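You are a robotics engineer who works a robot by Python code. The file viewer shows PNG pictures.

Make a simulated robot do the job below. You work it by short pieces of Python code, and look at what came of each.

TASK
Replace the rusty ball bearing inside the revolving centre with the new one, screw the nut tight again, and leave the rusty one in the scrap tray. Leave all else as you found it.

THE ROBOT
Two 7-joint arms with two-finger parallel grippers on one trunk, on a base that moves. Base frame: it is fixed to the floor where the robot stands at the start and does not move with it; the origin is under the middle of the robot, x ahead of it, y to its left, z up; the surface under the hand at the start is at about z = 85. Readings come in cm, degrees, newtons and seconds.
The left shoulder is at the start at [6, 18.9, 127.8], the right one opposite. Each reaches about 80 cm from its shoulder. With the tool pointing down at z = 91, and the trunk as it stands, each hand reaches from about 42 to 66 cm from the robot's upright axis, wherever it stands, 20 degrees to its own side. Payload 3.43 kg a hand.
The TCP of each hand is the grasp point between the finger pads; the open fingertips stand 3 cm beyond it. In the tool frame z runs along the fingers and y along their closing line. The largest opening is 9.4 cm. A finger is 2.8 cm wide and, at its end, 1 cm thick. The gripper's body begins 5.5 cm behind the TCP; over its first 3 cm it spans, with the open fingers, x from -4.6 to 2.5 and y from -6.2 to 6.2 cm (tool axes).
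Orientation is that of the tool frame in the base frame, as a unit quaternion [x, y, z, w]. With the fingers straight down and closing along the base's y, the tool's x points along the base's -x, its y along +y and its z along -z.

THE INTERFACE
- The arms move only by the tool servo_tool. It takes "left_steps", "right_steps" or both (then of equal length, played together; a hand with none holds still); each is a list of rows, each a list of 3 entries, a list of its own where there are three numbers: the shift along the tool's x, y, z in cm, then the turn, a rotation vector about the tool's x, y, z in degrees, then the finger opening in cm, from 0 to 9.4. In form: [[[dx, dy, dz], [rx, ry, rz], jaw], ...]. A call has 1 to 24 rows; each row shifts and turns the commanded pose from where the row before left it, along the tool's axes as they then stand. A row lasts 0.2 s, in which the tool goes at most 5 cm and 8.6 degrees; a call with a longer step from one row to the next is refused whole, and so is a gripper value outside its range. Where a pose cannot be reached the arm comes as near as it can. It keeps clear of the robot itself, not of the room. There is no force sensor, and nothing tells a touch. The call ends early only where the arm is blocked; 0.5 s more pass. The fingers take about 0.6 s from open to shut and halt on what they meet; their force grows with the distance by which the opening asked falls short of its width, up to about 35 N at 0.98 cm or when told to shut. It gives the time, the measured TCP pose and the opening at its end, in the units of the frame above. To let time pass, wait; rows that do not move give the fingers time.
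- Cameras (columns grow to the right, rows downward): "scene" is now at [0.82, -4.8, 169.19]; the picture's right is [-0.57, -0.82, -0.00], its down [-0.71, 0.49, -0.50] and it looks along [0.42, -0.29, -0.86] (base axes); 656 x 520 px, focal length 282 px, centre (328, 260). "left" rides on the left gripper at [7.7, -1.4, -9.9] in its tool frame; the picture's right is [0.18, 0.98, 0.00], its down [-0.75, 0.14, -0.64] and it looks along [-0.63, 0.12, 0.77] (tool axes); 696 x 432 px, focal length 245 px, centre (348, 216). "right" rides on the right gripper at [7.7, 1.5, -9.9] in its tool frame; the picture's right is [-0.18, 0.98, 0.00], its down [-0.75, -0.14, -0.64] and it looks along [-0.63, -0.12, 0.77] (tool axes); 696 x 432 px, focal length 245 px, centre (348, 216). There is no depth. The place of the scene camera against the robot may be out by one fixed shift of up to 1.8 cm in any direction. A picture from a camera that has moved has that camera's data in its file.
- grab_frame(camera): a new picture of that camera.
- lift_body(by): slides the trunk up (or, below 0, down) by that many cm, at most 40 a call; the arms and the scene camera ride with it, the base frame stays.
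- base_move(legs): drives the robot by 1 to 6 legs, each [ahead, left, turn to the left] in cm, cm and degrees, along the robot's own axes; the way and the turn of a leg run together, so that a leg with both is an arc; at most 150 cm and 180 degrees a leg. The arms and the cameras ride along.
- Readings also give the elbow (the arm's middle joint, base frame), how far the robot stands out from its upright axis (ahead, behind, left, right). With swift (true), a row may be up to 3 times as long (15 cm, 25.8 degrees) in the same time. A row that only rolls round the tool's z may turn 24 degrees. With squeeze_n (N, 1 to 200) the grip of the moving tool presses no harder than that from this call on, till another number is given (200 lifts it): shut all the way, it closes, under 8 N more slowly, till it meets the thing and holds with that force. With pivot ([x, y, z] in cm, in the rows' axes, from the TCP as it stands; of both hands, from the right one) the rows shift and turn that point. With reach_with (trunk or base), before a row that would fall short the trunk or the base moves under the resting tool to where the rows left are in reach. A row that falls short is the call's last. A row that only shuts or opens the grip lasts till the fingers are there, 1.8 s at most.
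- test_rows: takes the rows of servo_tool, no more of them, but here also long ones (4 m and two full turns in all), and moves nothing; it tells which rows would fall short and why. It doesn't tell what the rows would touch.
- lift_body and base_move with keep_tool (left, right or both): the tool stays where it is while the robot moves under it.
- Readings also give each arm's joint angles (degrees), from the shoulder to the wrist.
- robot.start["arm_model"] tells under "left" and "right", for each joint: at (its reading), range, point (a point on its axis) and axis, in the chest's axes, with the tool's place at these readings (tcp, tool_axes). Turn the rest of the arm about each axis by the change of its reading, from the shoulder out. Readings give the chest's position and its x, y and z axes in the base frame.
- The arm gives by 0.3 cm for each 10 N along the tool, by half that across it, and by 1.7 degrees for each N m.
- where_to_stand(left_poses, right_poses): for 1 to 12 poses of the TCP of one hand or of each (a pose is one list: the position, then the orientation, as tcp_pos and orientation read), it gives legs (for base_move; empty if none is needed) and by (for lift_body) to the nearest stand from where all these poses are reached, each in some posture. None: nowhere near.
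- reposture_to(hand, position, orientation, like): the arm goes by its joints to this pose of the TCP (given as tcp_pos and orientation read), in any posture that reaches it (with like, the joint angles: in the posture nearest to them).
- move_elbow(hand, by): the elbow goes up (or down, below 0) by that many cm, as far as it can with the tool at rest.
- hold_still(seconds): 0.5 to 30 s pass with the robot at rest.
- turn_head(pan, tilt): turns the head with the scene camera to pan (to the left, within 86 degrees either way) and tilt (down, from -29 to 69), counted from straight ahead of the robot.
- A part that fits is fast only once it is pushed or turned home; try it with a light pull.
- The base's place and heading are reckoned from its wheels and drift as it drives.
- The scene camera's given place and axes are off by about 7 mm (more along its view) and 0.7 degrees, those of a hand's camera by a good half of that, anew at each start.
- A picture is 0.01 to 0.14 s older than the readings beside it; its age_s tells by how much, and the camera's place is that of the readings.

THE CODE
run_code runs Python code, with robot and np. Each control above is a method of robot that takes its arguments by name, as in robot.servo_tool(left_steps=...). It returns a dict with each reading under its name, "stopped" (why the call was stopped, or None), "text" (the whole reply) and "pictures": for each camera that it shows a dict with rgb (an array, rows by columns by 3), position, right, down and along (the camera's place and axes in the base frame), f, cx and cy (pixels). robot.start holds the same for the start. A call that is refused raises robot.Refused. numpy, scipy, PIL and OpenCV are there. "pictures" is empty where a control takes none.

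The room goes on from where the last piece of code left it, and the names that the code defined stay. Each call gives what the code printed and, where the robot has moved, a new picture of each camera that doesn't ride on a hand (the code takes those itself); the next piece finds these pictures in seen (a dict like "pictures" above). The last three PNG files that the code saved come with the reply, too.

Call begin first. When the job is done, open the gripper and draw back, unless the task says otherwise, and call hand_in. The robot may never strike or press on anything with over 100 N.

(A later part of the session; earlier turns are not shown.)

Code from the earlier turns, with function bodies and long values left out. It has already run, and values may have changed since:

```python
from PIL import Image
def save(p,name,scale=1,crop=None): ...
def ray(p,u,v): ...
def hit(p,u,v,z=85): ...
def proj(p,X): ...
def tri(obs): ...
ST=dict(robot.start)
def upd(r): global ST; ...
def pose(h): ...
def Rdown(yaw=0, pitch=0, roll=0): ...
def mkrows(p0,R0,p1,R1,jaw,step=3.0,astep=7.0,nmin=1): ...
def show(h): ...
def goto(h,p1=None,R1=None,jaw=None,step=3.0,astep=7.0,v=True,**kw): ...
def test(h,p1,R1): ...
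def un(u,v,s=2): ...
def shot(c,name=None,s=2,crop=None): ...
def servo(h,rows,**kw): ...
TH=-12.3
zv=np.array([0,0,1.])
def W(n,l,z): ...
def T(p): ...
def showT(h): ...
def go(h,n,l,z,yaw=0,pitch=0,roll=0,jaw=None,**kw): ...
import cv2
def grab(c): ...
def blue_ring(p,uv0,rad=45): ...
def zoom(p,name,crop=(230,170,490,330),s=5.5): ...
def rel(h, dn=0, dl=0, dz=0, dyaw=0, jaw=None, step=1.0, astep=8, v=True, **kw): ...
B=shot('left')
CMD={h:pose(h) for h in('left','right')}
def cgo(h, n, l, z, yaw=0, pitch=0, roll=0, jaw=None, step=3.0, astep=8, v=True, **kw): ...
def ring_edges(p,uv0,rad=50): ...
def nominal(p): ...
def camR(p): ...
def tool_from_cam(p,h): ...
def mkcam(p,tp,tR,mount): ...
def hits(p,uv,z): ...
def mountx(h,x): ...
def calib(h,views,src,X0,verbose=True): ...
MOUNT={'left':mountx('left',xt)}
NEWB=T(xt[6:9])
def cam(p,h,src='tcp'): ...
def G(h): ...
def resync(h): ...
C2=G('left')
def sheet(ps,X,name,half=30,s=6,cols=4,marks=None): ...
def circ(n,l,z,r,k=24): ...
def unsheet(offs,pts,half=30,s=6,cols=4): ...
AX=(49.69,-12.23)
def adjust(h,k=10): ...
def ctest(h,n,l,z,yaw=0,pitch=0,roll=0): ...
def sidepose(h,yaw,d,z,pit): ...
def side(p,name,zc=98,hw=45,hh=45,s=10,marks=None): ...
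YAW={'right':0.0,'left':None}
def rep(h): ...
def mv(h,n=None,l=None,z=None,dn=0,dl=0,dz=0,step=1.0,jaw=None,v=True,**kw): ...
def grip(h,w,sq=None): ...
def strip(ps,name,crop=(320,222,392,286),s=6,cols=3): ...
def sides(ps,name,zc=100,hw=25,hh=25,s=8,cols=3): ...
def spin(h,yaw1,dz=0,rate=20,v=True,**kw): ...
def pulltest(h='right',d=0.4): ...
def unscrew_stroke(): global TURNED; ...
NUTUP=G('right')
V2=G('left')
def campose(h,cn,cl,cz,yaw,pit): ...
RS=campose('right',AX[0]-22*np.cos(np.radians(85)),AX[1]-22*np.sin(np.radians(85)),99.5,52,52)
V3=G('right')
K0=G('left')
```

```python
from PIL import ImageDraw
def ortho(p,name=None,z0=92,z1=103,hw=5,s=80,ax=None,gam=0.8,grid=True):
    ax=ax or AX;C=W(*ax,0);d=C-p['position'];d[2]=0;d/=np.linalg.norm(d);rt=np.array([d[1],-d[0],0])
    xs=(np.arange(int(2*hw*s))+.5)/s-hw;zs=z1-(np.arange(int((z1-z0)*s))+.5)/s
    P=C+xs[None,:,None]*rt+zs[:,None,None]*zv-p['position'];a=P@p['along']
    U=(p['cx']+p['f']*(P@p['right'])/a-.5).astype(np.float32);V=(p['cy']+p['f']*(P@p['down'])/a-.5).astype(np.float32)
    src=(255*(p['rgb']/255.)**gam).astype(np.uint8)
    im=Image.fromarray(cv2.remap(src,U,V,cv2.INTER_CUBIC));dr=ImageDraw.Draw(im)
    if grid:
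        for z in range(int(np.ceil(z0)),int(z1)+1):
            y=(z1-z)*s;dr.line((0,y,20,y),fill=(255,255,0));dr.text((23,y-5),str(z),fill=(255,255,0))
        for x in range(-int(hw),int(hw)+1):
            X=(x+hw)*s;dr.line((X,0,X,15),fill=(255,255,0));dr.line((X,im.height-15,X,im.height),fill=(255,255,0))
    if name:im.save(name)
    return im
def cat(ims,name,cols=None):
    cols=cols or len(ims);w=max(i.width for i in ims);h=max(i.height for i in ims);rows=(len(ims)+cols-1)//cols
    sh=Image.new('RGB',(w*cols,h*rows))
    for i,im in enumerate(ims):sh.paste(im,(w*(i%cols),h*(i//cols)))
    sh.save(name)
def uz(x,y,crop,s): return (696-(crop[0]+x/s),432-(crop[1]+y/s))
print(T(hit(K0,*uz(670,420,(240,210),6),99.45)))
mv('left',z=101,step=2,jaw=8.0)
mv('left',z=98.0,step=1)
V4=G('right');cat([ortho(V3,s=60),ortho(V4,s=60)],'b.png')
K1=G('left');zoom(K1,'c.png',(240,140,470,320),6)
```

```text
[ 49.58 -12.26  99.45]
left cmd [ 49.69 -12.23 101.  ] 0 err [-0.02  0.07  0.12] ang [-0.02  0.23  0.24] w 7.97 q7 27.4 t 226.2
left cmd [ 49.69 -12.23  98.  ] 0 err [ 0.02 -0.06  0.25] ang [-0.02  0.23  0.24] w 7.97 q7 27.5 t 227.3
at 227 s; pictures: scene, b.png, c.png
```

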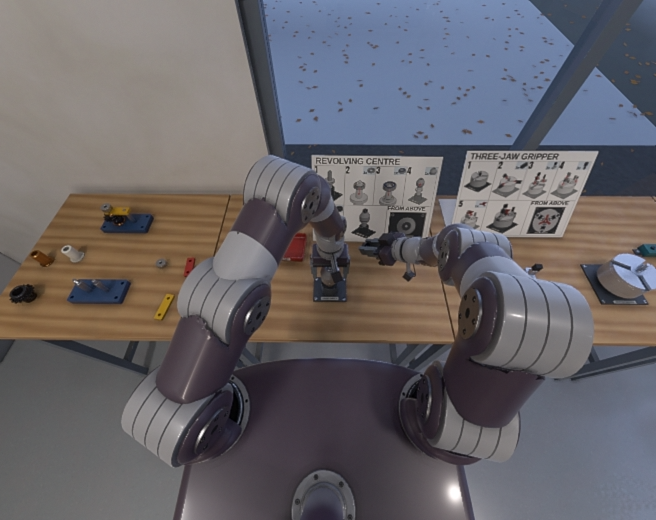

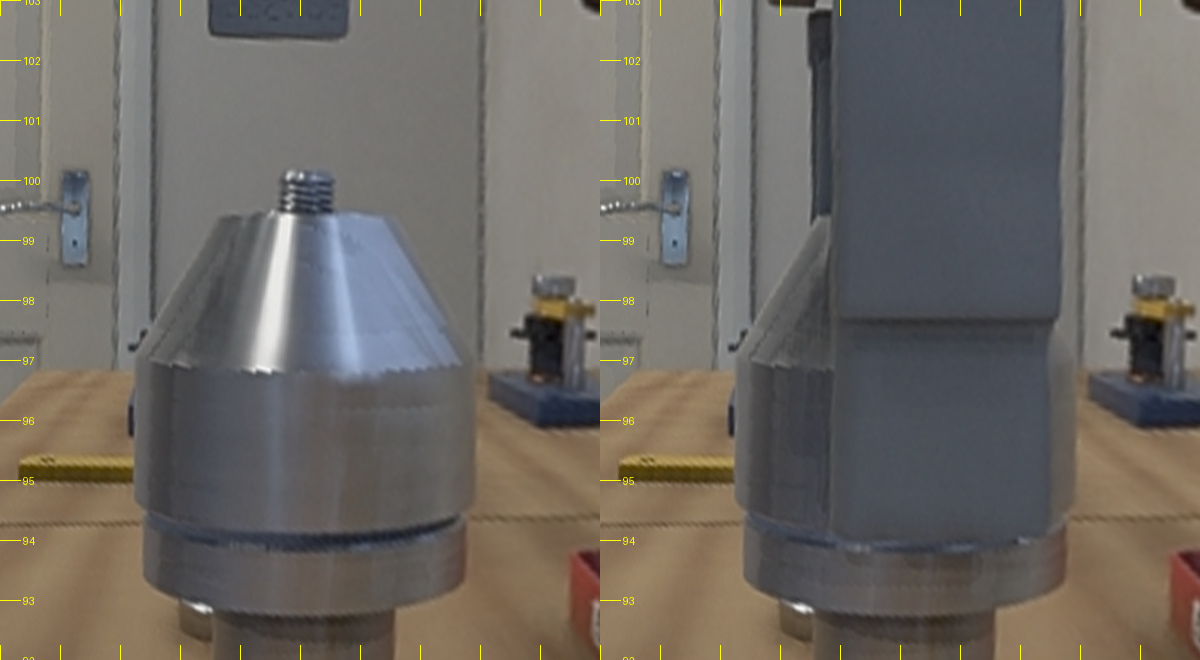

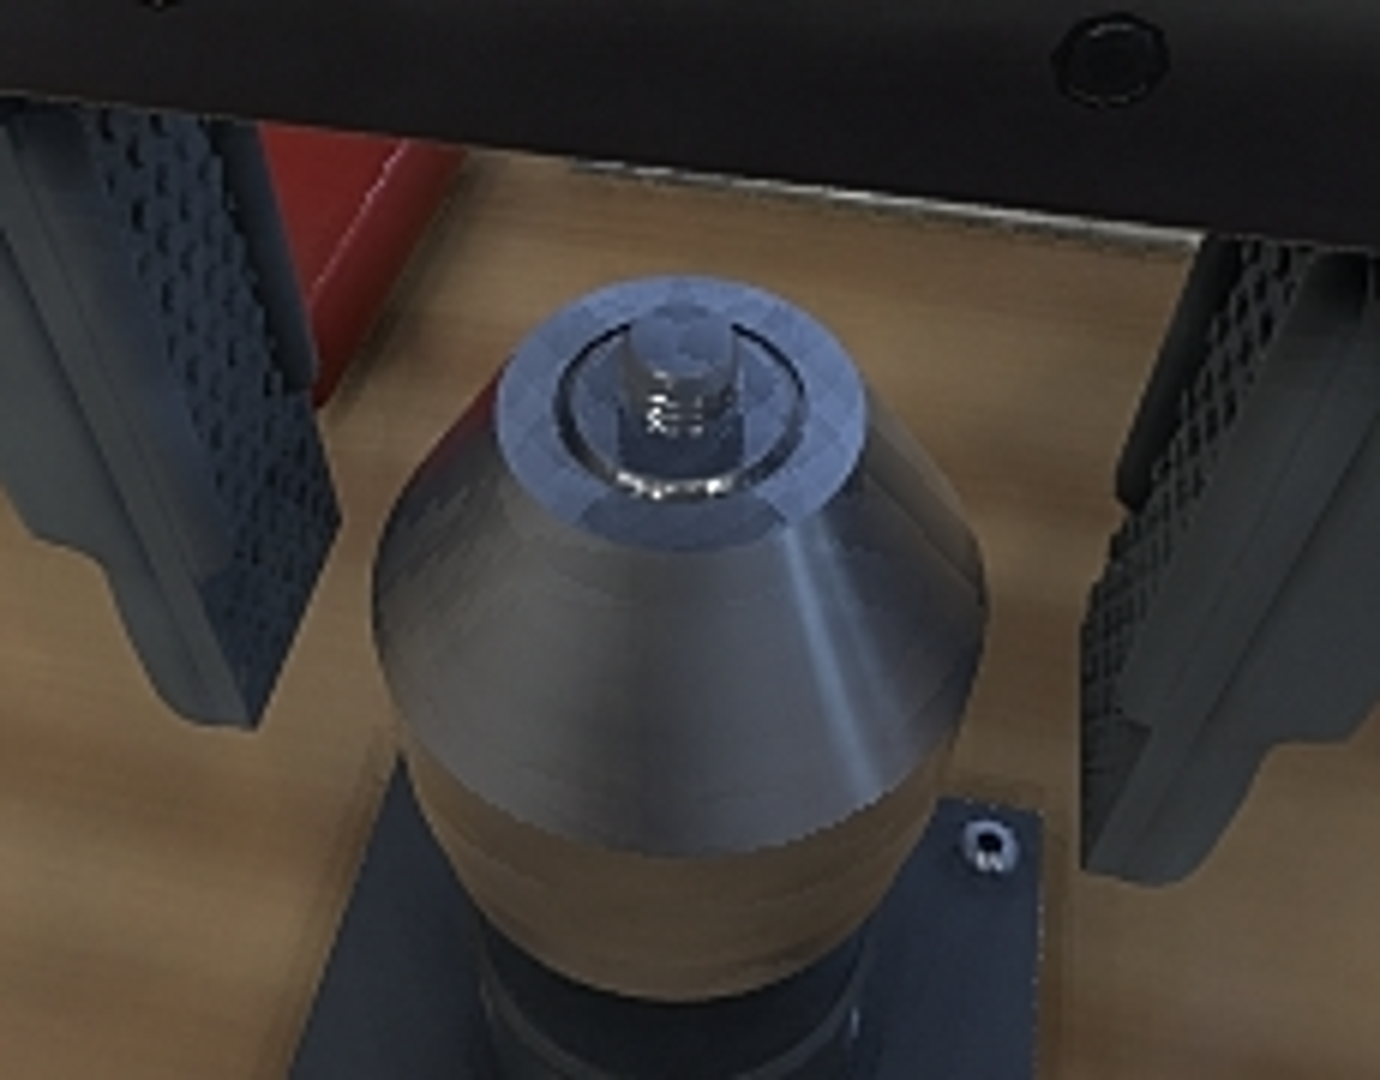

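```python
mv('left',z=97.85)
grip('left',0,30)
CONE=dict(cmd=CMD['left'],pose=pose('left'),pic=G('left'),q=ST['left_joint angles'])
ims=[];CONEPICS=[]
for dz in(1,1.5,2,2):
    mv('left',dz=dz,step=0.4);pr=G('right');ims.append(ortho(pr,z0=92,z1=105,hw=4,s=45));CONEPICS.append((CMD['left'],G('left'),pr))
cat(ims,'b.png')
zoom(CONEPICS[-1][1],'c.png',(240,140,470,360),5)
```

```text
left cmd [ 49.69 -12.23  97.85] 0 err [-0.14 -0.03  0.19] ang [-0.02  0.23  0.24] w 7.97 q7 27.6 t 227.8
left cmd [ 49.69 -12.23  97.85] 0 err [-0.16 -0.04  0.22] ang [0.   0.   0.13] w 5.69 q7 27.7 t 229.0
left cmd [ 49.69 -12.23  98.85] 0 err [-0.09 -0.08 -0.1 ] ang [-0.13  0.1   0.13] w 5.69 q7 27.4 t 229.9
left cmd [ 49.69 -12.23 100.35] 0 err [-0.06 -0.01  0.1 ] ang [-0.13  0.1   0.13] w 5.69 q7 27.3 t 231.0
left cmd [ 49.69 -12.23 102.35] 0 err [-0.05 -0.05  0.09] ang [-0.11 -0.01  0.13] w 5.69 q7 27.3 t 232.5
left cmd [ 49.69 -12.23 104.35] 0 err [-0.    0.08  0.25] ang [-0.13  0.1   0.13] w 5.69 q7 27.3 t 234.0
at 234 s; pictures: scene, b.png, c.png
```

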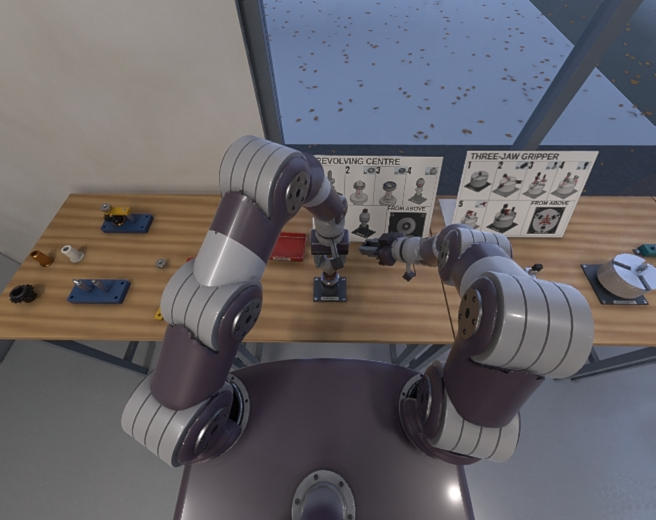

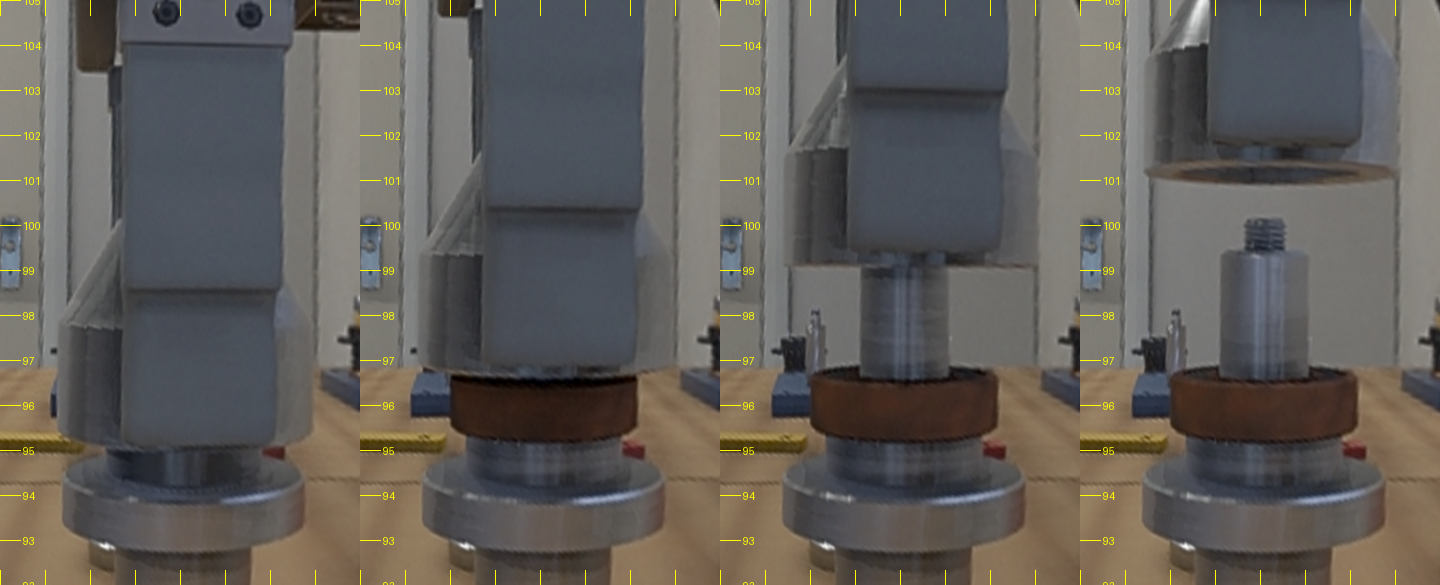

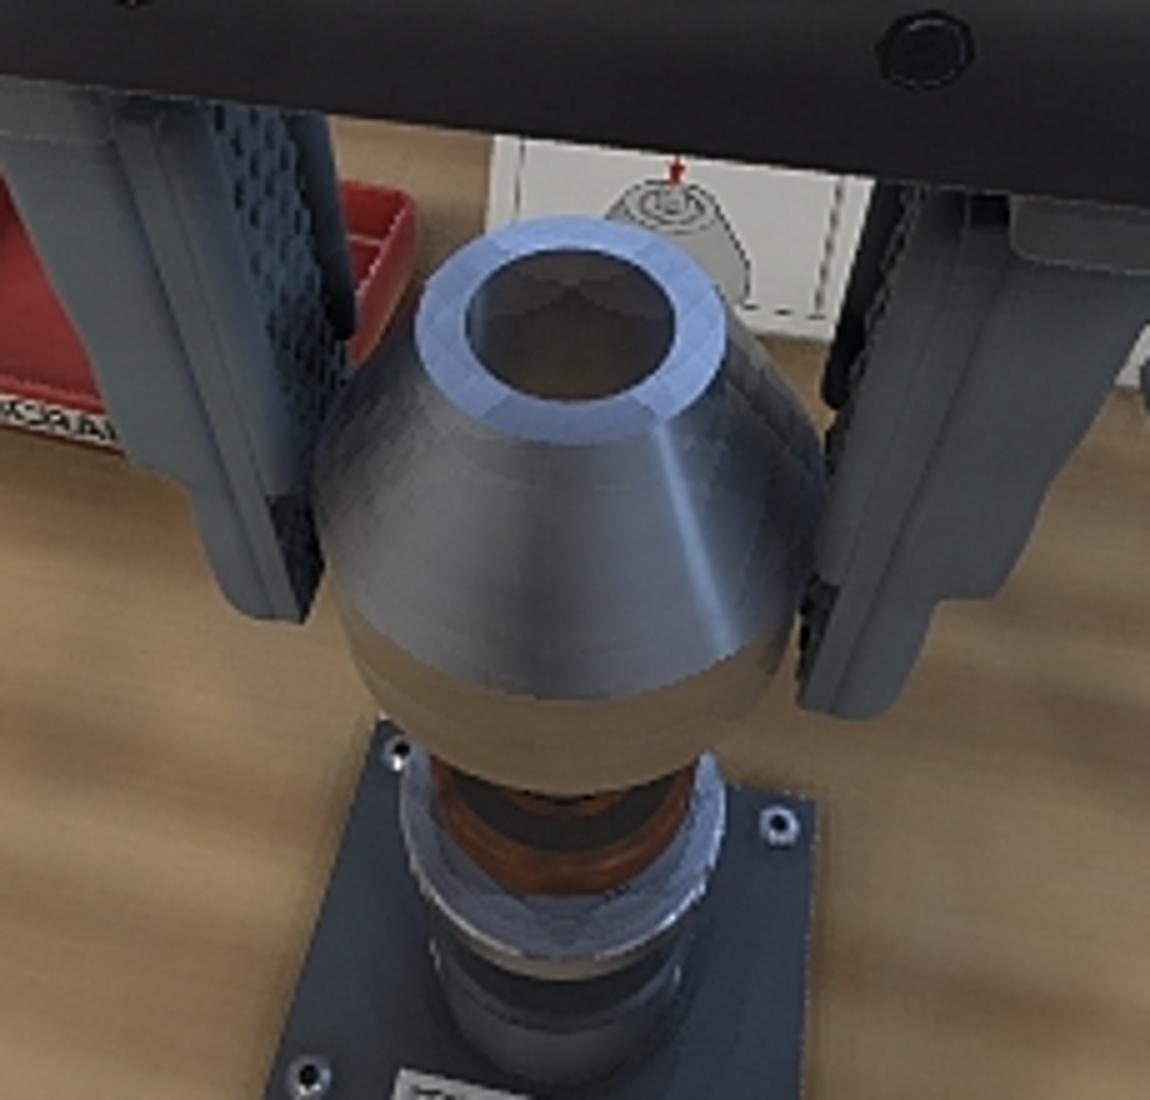

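```python
mv('left',z=106,step=1)
mv('left',l=2.0,step=2.5)
mv('left',z=90,step=2.5)
zs=[]
for z in(88.6,88.3,88.1):
    mv('left',z=z,step=0.4)
zoom(G('left'),'c.png',(240,140,470,360),5)
```

```text
left cmd [ 49.69 -12.23 106.  ] 0 err [-0.2   0.1   0.08] ang [-0.13  0.1   0.13] w 5.69 q7 27.4 t 234.8
left cmd [ 49.69   2.   106.  ] 0 err [0.03 0.36 0.09] ang [-0.13  0.1   0.01] w 5.69 q7 8.1 t 236.8
left cmd [49.69  2.   90.  ] 0 err [ 0.11 -0.09  0.21] ang [-0.11 -0.01  0.01] w 5.69 q7 8.3 t 238.7
left cmd [49.69  2.   88.6 ] 0 err [-0.07  0.01  0.06] ang [-0.13  0.1   0.01] w 5.69 q7 8.3 t 239.8
left cmd [49.69  2.   88.3 ] 0 err [-0.   -0.11 -0.03] ang [-0.13  0.1   0.01] w 5.69 q7 8.3 t 240.3
left cmd [49.69  2.   88.1 ] 0 err [-0.   -0.01  0.29] ang [0.   0.   0.01] w 5.69 q7 8.6 t 240.7
at 241 s; pictures: scene, c.png
```

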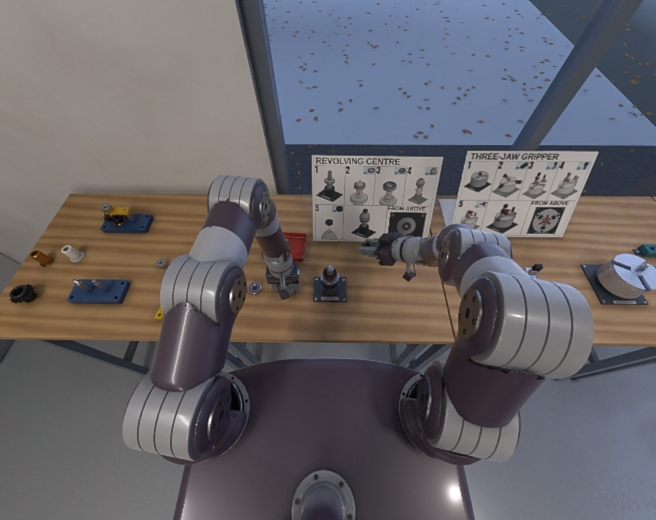

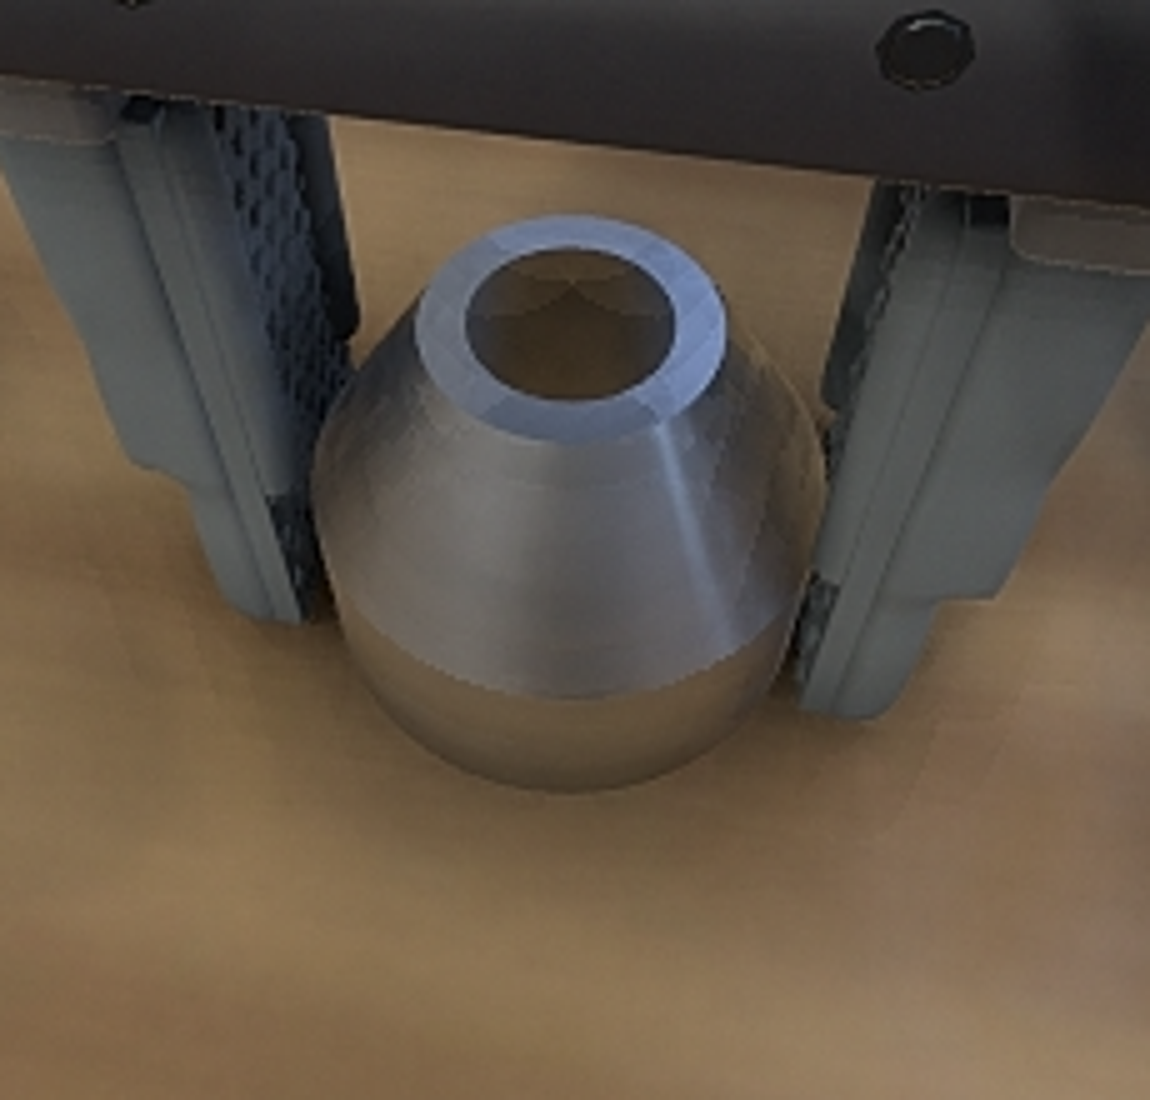

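```python
mv('left',z=88.2)
grip('left',8.0)
CONEDOWN=dict(cmd=CMD['left'],pic=G('left'))
mv('left',z=106,step=2.5)
mv('left',l=AX[1],step=2.5,jaw=6.2)
K2=G('left');zoom(K2,'a.png',(270,240,430,360),8)
mv('left',z=101,step=2)
mv('left',z=98.55,step=0.8)
K3=G('left');zoom(K3,'c.png',(240,160,470,340),6)
V5=G('right');ortho(V5,'b.png',s=70)
```

```text
left cmd [49.69  2.   88.2 ] 0 err [-0.   -0.01  0.19] ang [-0.01  0.11  0.01] w 5.69 q7 8.7 t 241.0
left cmd [49.69  2.   88.2 ] 0 err [-0.   -0.06  0.22] ang [-0.01  0.11  0.01] w 7.98 q7 8.8 t 241.6
left cmd [ 49.69   2.   106.  ] 0 err [ 0.02 -0.13  0.03] ang [-0.01  0.11  0.01] w 7.98 q7 8.8 t 243.7
left cmd [ 49.69 -12.23 106.  ] 0 err [0.04 0.15 0.18] ang [-0.23 -0.02  0.13] w 6.17 q7 27.0 t 246.0
left cmd [ 49.69 -12.23 101.  ] 0 err [-0.14  0.09 -0.03] ang [-0.13  0.1   0.24] w 6.17 q7 27.0 t 247.0
left cmd [ 49.69 -12.23  98.55] 0 err [ 0.01  0.08 -0.1 ] ang [-0.23 -0.02  0.13] w 6.17 q7 27.0 t 248.1
at 248 s; pictures: scene, a.png, c.png, b.png
```

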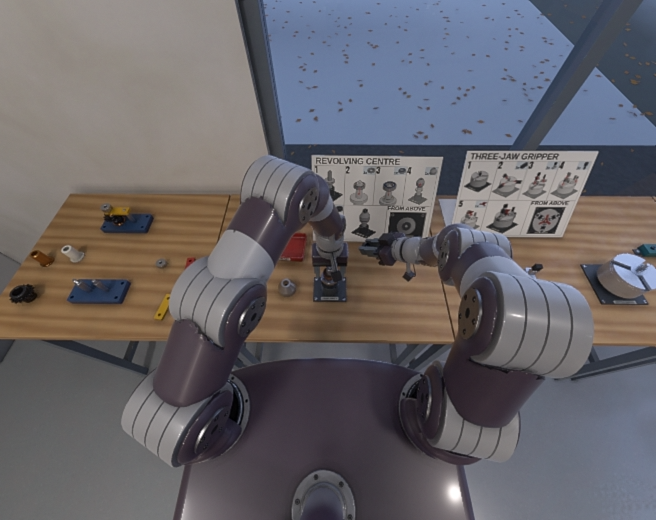

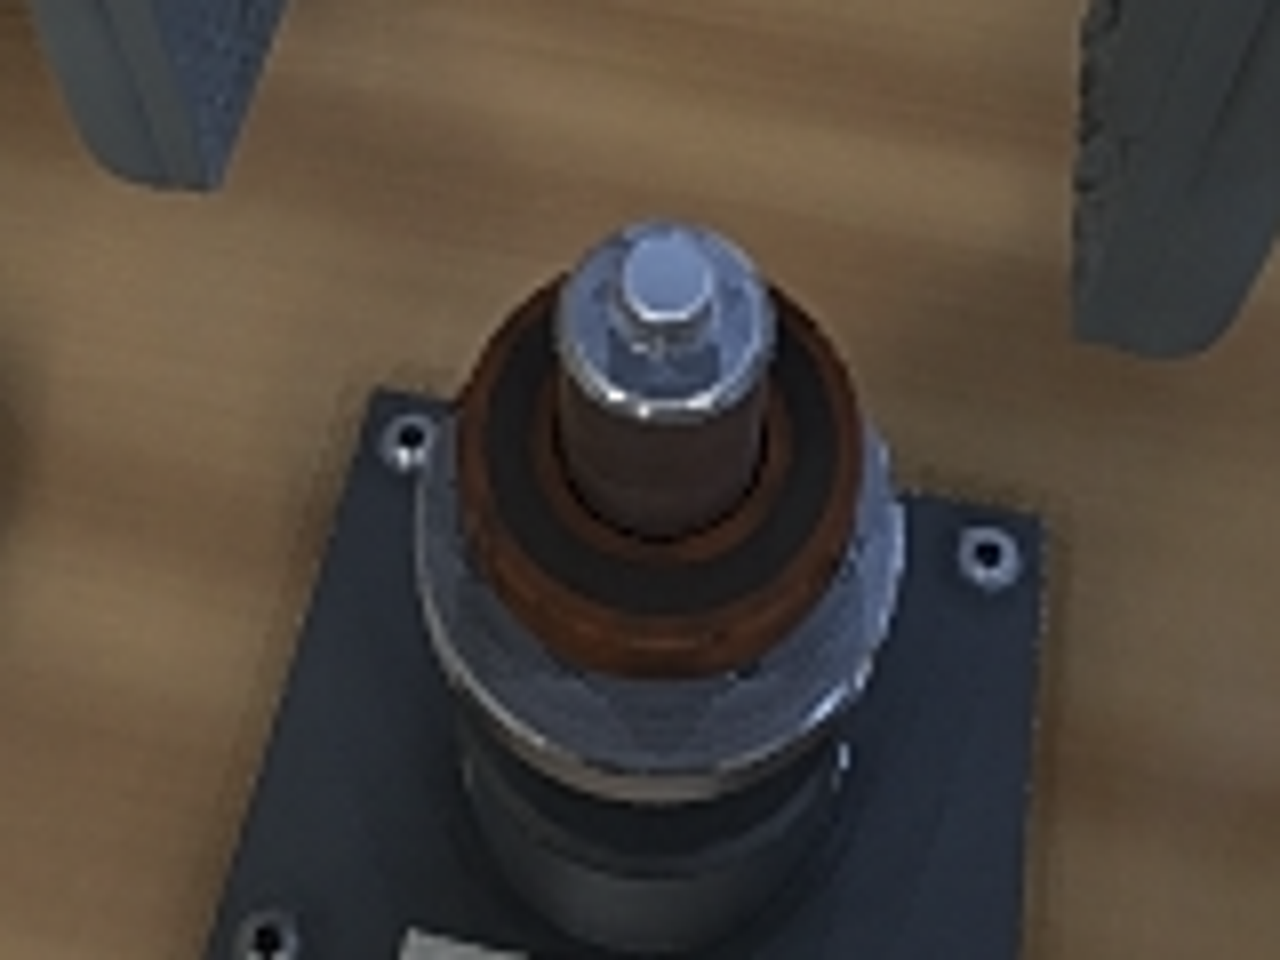

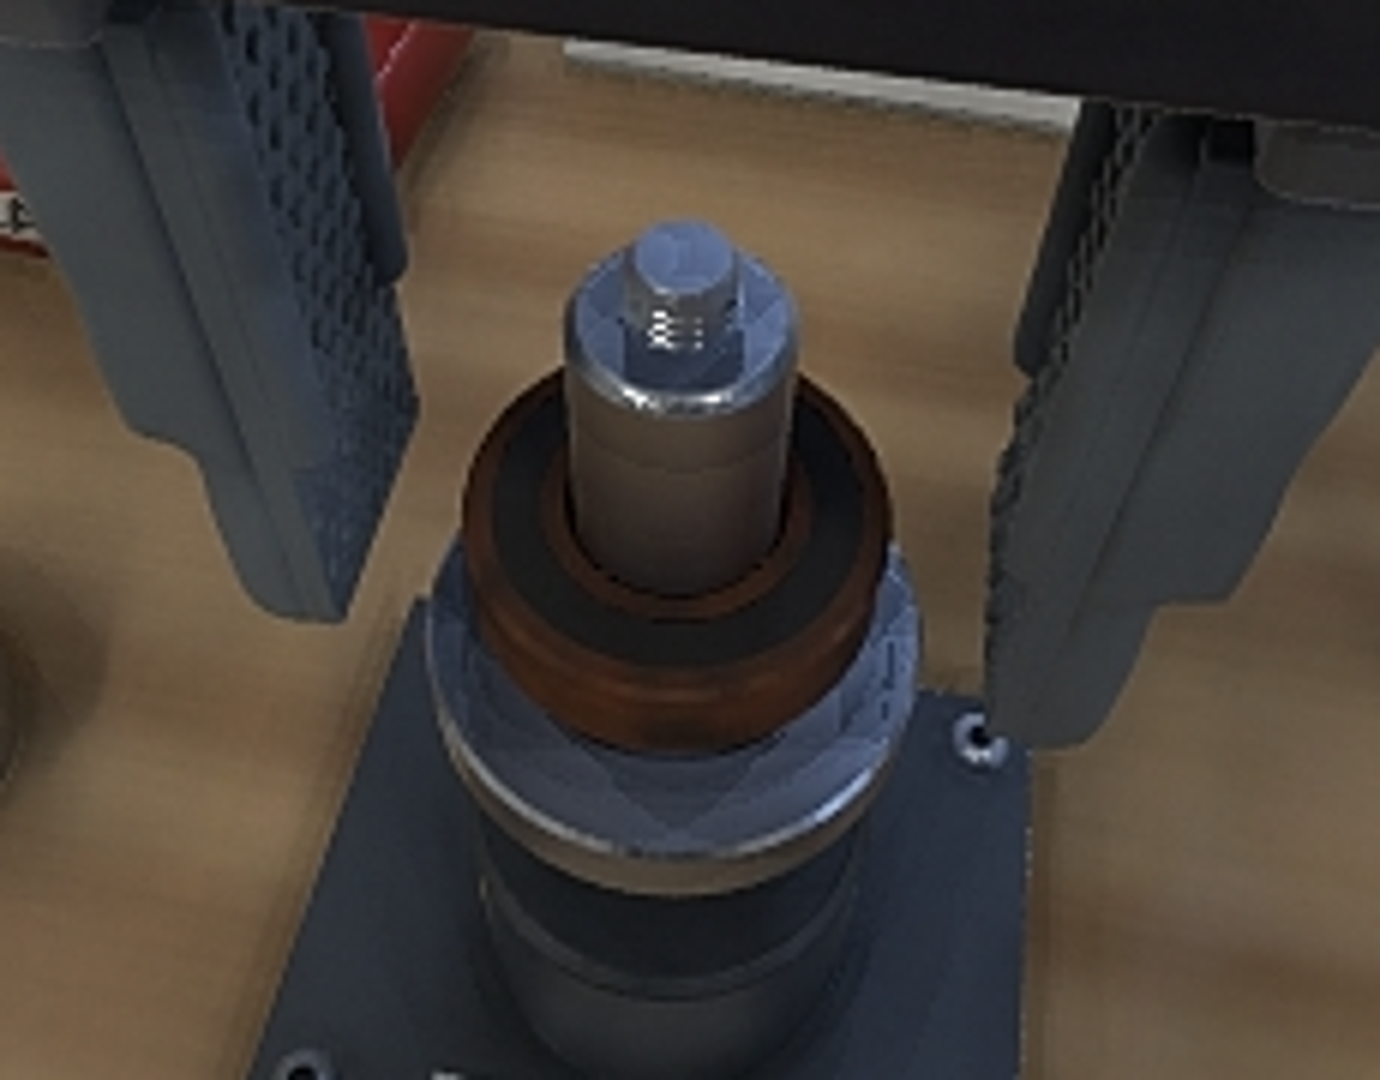

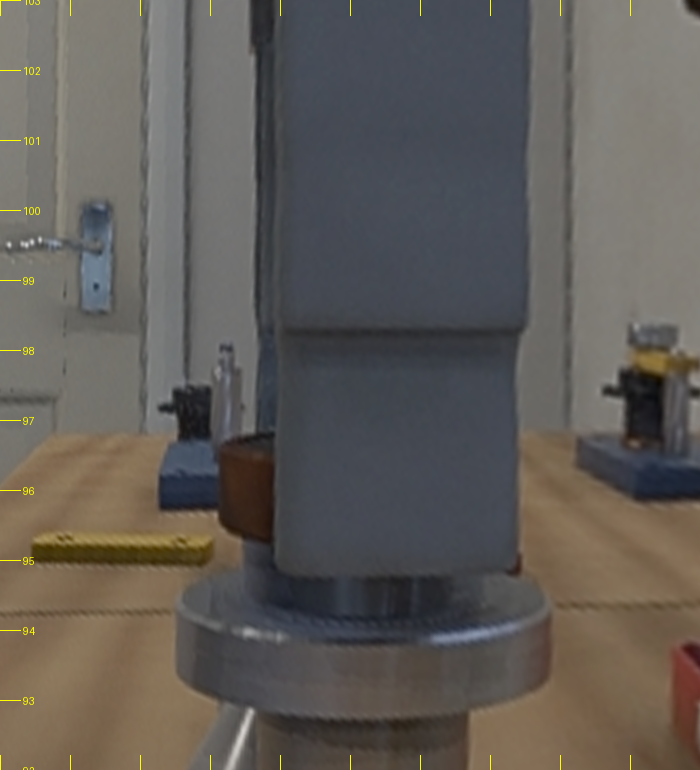

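```python
grip('left',0,25)
OLD=[(CMD['left'],G('left'),G('right'))]
for dz in(1,2,1.3,1.5):
    mv('left',dz=dz,step=0.4);OLD.append((CMD['left'],G('left'),G('right')))
cat([ortho(o[2],z0=92,z1=104,hw=3.2,s=45) for o in OLD],'b.png')
def zc(p,crop=(300,200,410,320),s=4,gam=0.8):
    a=(255*(p['rgb']/255.)**gam).astype(np.uint8)
    im=Image.fromarray(a).rotate(180).crop(crop);return im.resize((int(im.width*s),int(im.height*s)),Image.BICUBIC)
cat([zc(o[1]) for o in OLD],'c.png',3)
```

```text
left cmd [ 49.69 -12.23  98.55] 0 err [ 0.01  0.08 -0.07] ang [-0.13  0.1   0.13] w 4.11 q7 27.2 t 249.1
left cmd [ 49.69 -12.23  99.55] 0 err [0.03 0.03 0.05] ang [-0.13  0.1   0.13] w 4.11 q7 27.0 t 250.0
left cmd [ 49.69 -12.23 101.55] 0 err [ 0.    0.03 -0.08] ang [-0.13  0.1   0.13] w 4.11 q7 27.0 t 251.3
left cmd [ 49.69 -12.23 102.85] 0 err [ 0.07 -0.02  0.02] ang [-0.13  0.1   0.13] w 4.11 q7 27.0 t 252.4
left cmd [ 49.69 -12.23 104.35] 0 err [0.14 0.05 0.23] ang [-0.13  0.1   0.13] w 4.11 q7 27.0 t 253.8
at 254 s; pictures: scene, b.png, c.png
```

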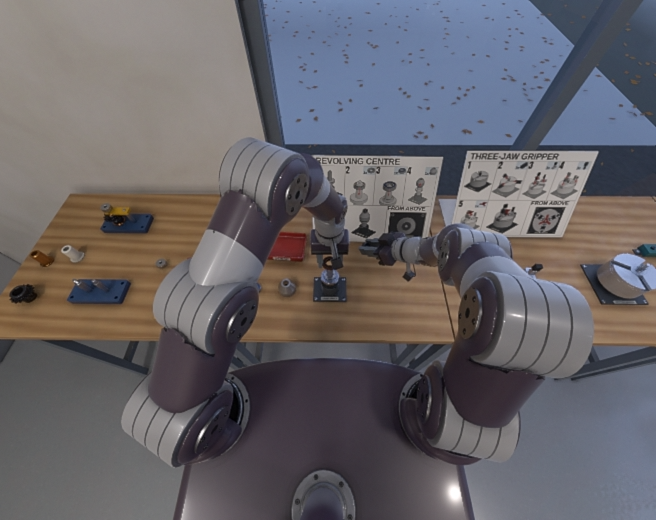

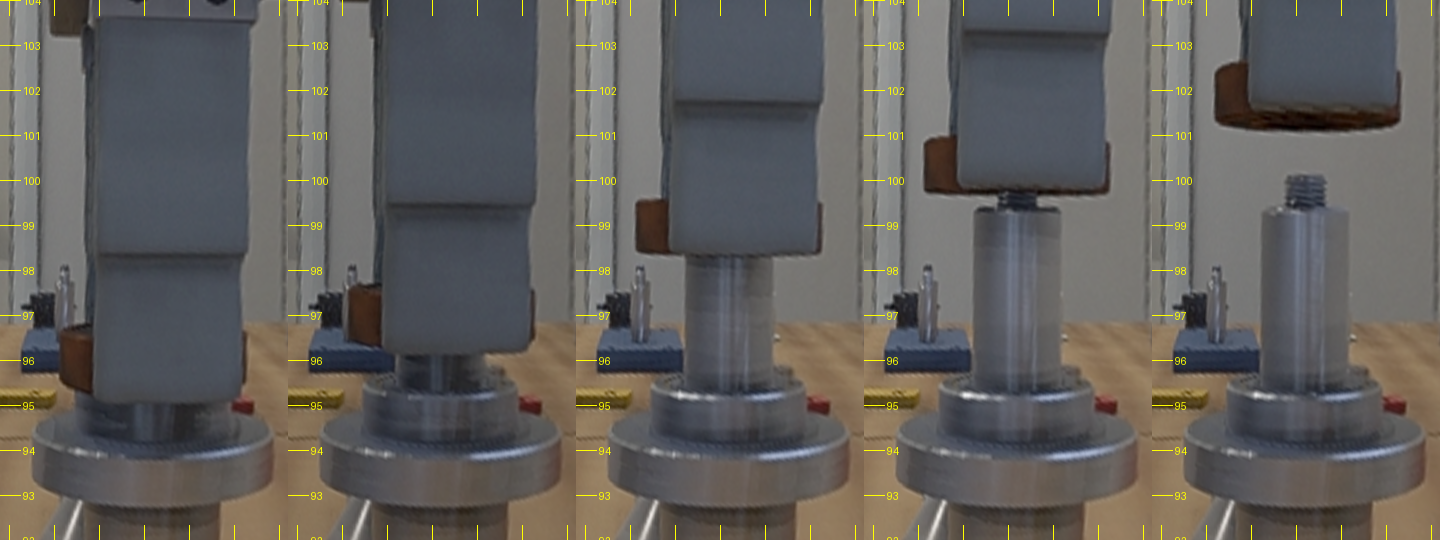

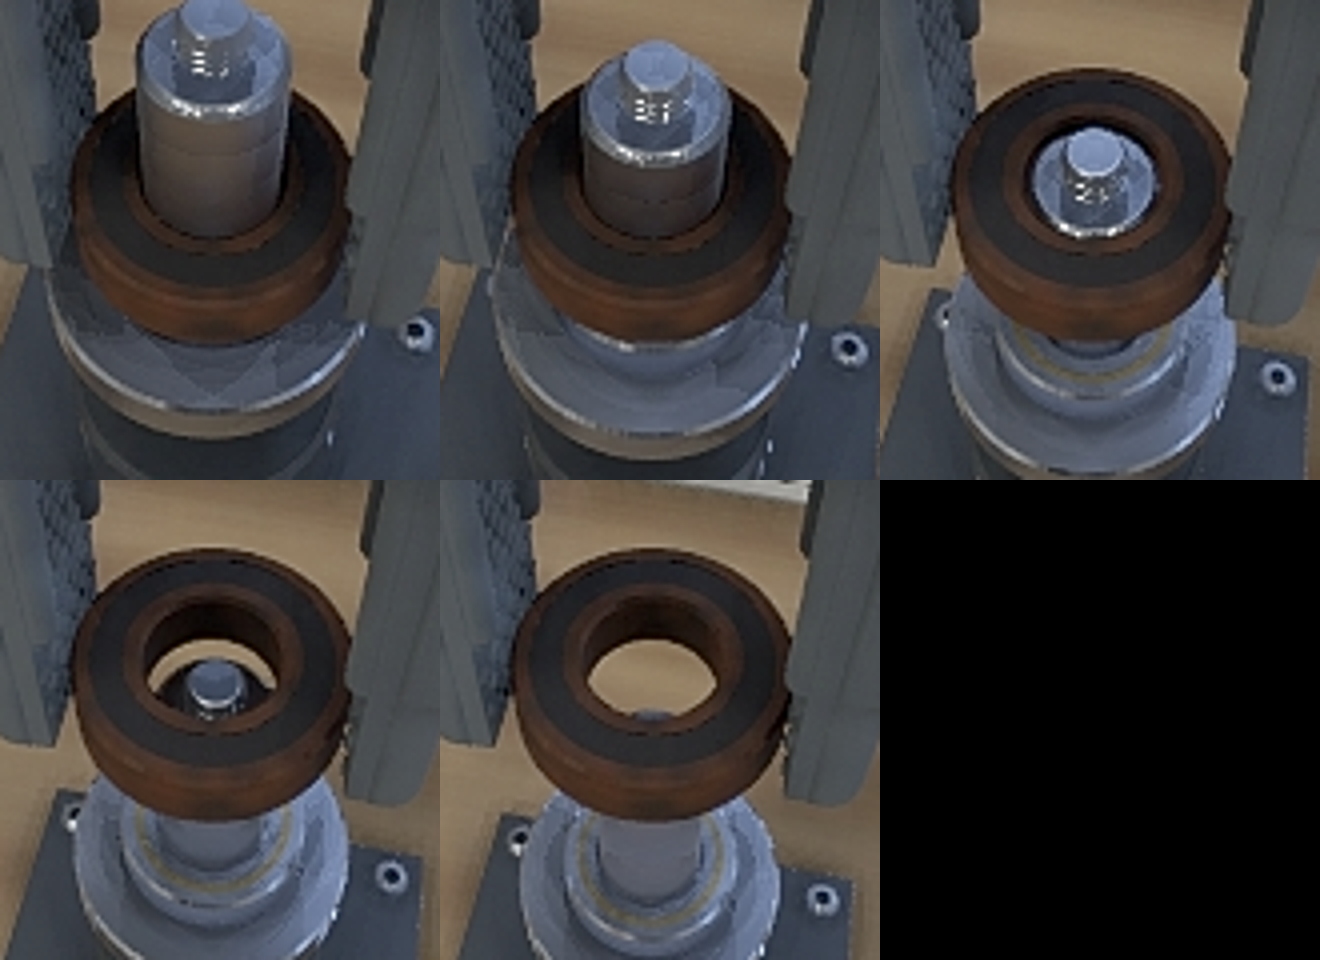

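```python
Bc=cam(B,'left')
print(T(tri([(C2,*un(497,560)),(Bc,*un(943,560))])[0]),T(tri([(C2,*un(312,512)),(Bc,*un(942,440))])[0]))
mv('left',z=106)
mv('left',n=58,l=4,step=2.5)
mv('left',n=65,l=4,z=98,step=2.5)
T1=G('left');zoom(T1,'a.png',(0,0,696,432),2)
```

```text
[60.04 -2.11 88.46] [68.74 -2.29 90.2 ]
left cmd [ 49.69 -12.23 106.  ] 0 err [0.07 0.06 0.1 ] ang [-0.13  0.1   0.13] w 4.11 q7 27.1 t 254.6
left cmd [ 58.   4. 106.] 0 err [0.18 0.05 0.13] ang [-0.13  0.1   0.13] w 4.11 q7 4.5 t 257.2
left cmd [65.  4. 98.] 0 err [-0.09 -0.15  0.32] ang [-0.13  0.1   0.13] w 4.11 q7 4.0 t 258.7
at 259 s; pictures: scene, a.png
```

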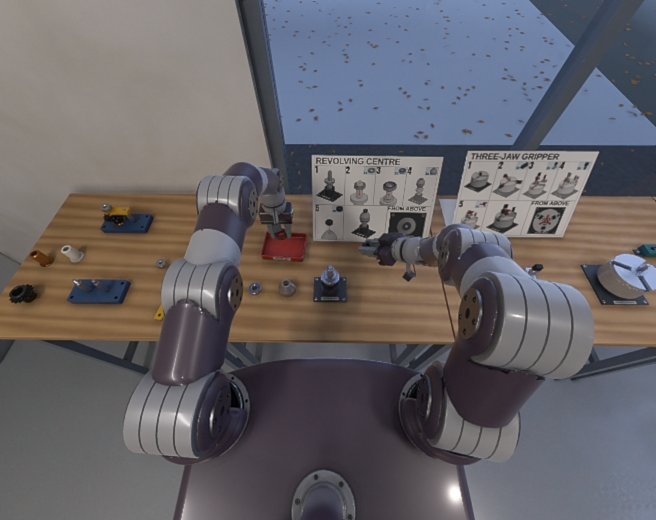

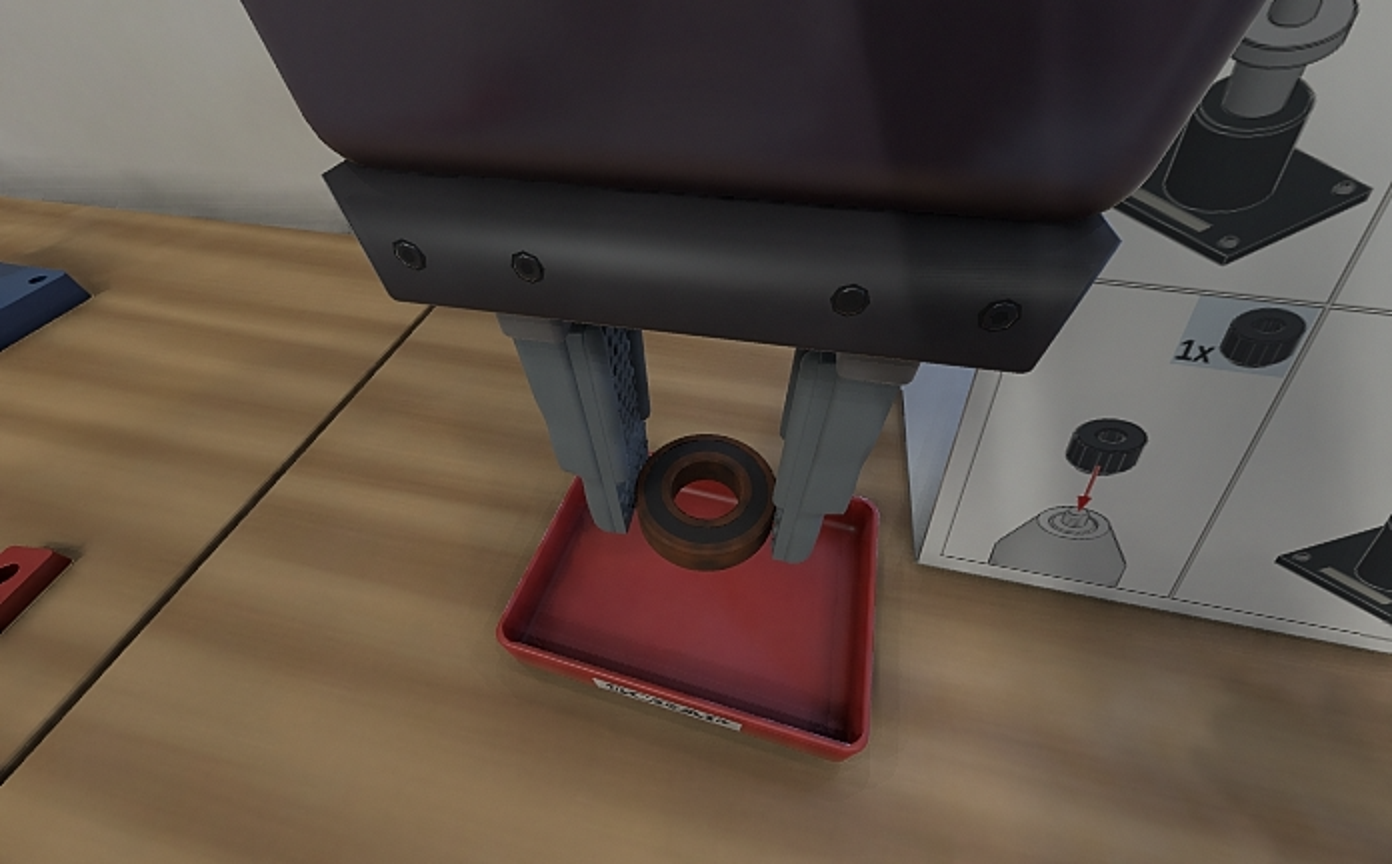

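```python
print([T(hit(T1,*un(u,v),88)) for u,v in[(497,636),(866,752),(878,502),(580,476)]])
print(T(tri([(C2,*un(497,560)),(T1,*un(866,750))])[0]),T(tri([(C2,*un(312,512)),(T1,*un(876,502))])[0]))
ctest('left',64.6,4.6,88.4)
mv('left',n=64.6,l=4.6,z=92,step=2)
mv('left',z=89.2,step=1)
T2=G('left');zoom(T2,'a.png',(180,150,540,400),4)
```

```text
[array([61.76, 11.78, 88.  ]), array([60.48, -2.76, 88.  ]), array([71.1 , -3.67, 88.  ]), array([69.87, 11.11, 88.  ])]
[60.8  -2.96 86.73] [72.14 -3.84 86.54]
(64.6, 4.6, 88.4, 0, 0, 0) every row is in reach
left cmd [64.6  4.6 92. ] 0 err [ 0.08  0.03 -0.1 ] ang [-0.24  0.09  0.13] w 4.11 q7 3.3 t 260.0
left cmd [64.6  4.6 89.2] 0 err [ 0.07  0.16 -0.02] ang [-0.13  0.1   0.13] w 4.11 q7 3.3 t 260.9
at 261 s; pictures: scene, a.png
```

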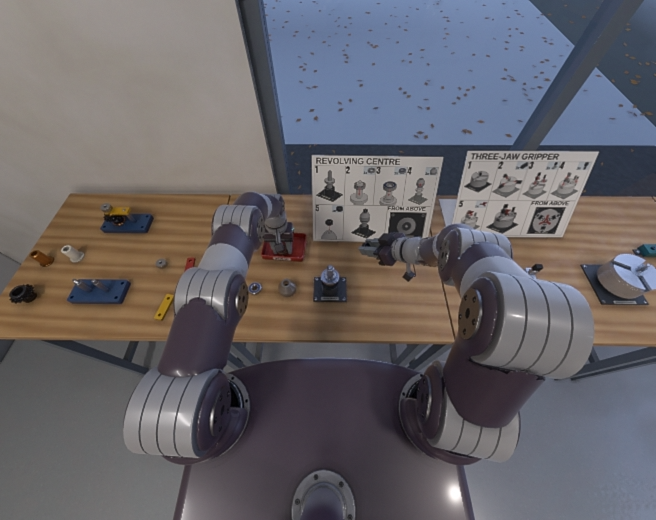

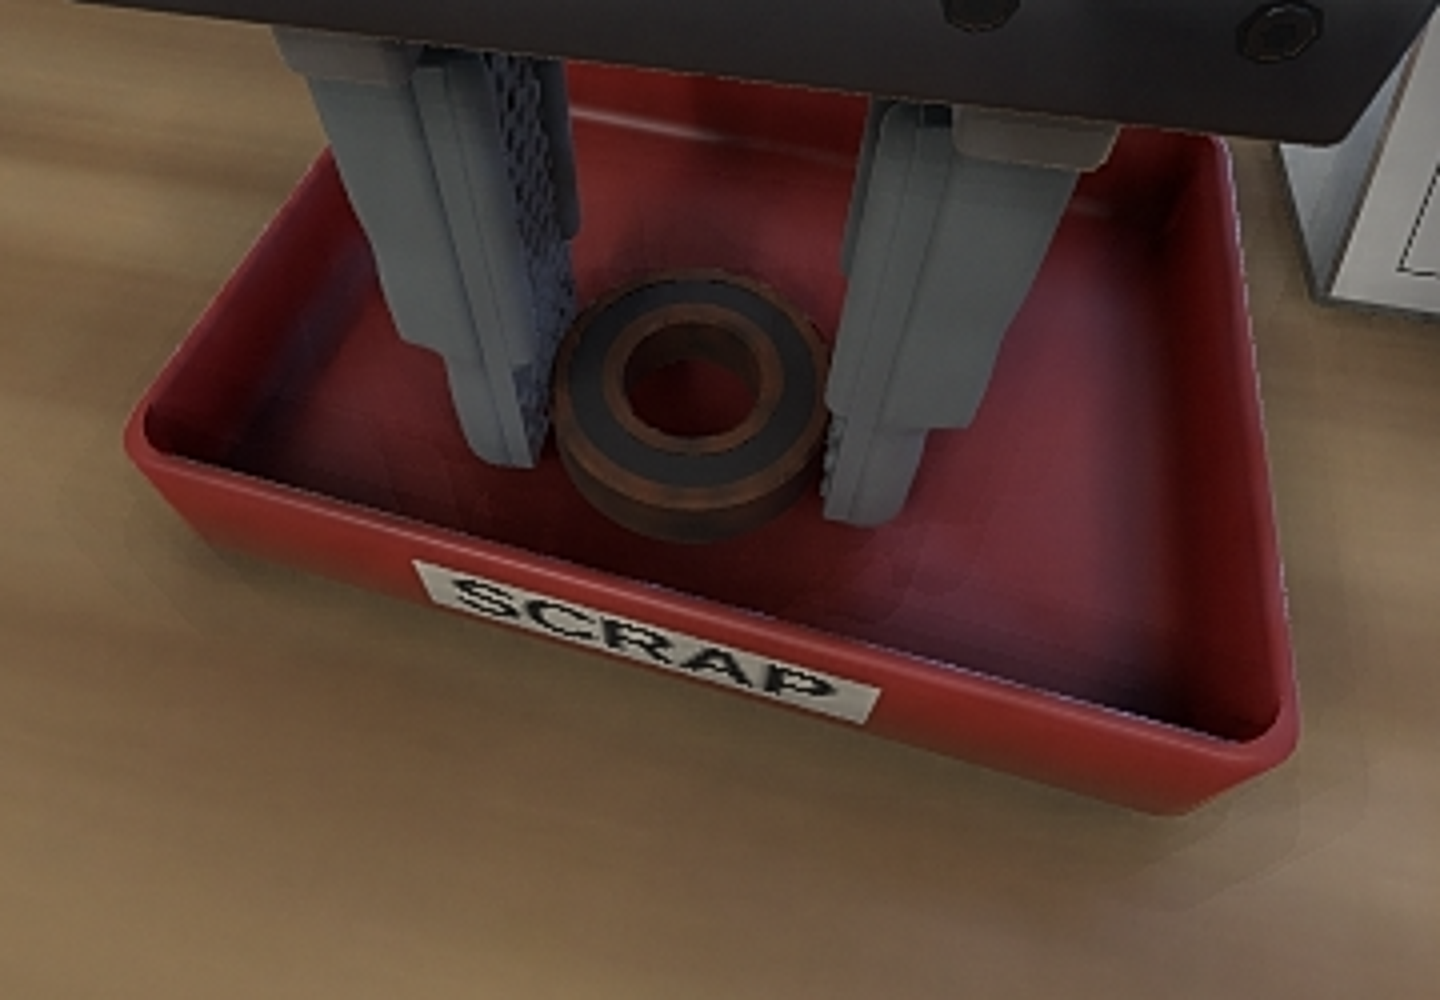

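```python
mv('left',n=65.2,z=88.9,step=0.5)
mv('left',z=88.45,step=0.2)
grip('left',6.0)
mv('left',z=97,step=2)
T3=G('left');zoom(T3,'a.png',(180,180,540,400),3.5)
mv('left',n=NEWB[0],l=NEWB[1],z=96,step=2.5)
mv('left',z=91,step=2)
def ringc(p,z,guess):
    e=ring_edges(p,proj(p,guess));P=hits(p,e[1],z)[:,:2]
    A=np.c_[2*P,np.ones(len(P))];s=np.linalg.lstsq(A,(P**2).sum(1),rcond=None)[0]
    return T(np.array([s[0],s[1],z])),np.sqrt(s[2]+s[0]**2+s[1]**2)
P1=G('left');print(ringc(P1,86.15,W(*NEWB)),ringc(cam(P1,'left','cmd'),86.15,W(*NEWB)),NEWB)
mv('left',z=88.25,step=0.8)
P2=G('left');print(ringc(P2,86.15,W(*NEWB)),ringc(cam(P2,'left','cmd'),86.15,W(*NEWB)))
cat([zc(P2,(280,200,430,320)),zc(OLD[3][1],(280,200,430,320))],'b.png')
```

```text
left cmd [65.2  4.6 88.9] 0 err [0.   0.03 0.04] ang [-0.11 -0.01  0.24] w 4.11 q7 3.3 t 261.8
left cmd [65.2   4.6  88.45] 0 err [0.06 0.08 0.18] ang [-0.11 -0.01  0.24] w 4.11 q7 3.4 t 262.6
left cmd [65.2   4.6  88.45] 0 err [-0.03  0.06 -0.05] ang [-0.13  0.1   0.24] w 6.0 q7 3.4 t 263.2
left cmd [65.2  4.6 97. ] 0 err [-0.   -0.05  0.3 ] ang [-0.11 -0.01  0.13] w 6.0 q7 3.4 t 264.6
left cmd [49.82 12.96 96.  ] 0 err [0.06 0.   0.15] ang [-0.22 -0.14  0.24] w 6.0 q7 -8.2 t 266.7
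left cmd [49.82 12.96 91.  ] 0 err [ 0.11 -0.04  0.09] ang [-0.13  0.1   0.24] w 6.0 q7 -8.1 t 267.7
(array([49.9 , 12.96, 86.15]), np.float64(1.8286349823843326)) (array([49.76, 13.  , 86.15]), np.float64(1.818789301634341)) [49.82 12.96 86.15]
left cmd [49.82 12.96 88.25] 0 err [-0.02  0.09  0.13] ang [-0.13  0.1   0.24] w 6.0 q7 -8.2 t 269.0
(array([49.83, 13.07, 86.15]), np.float64(1.8289452815835676)) (array([49.77, 12.98, 86.15]), np.float64(1.8110797845868565))
at 269 s; pictures: scene, a.png, b.png
```

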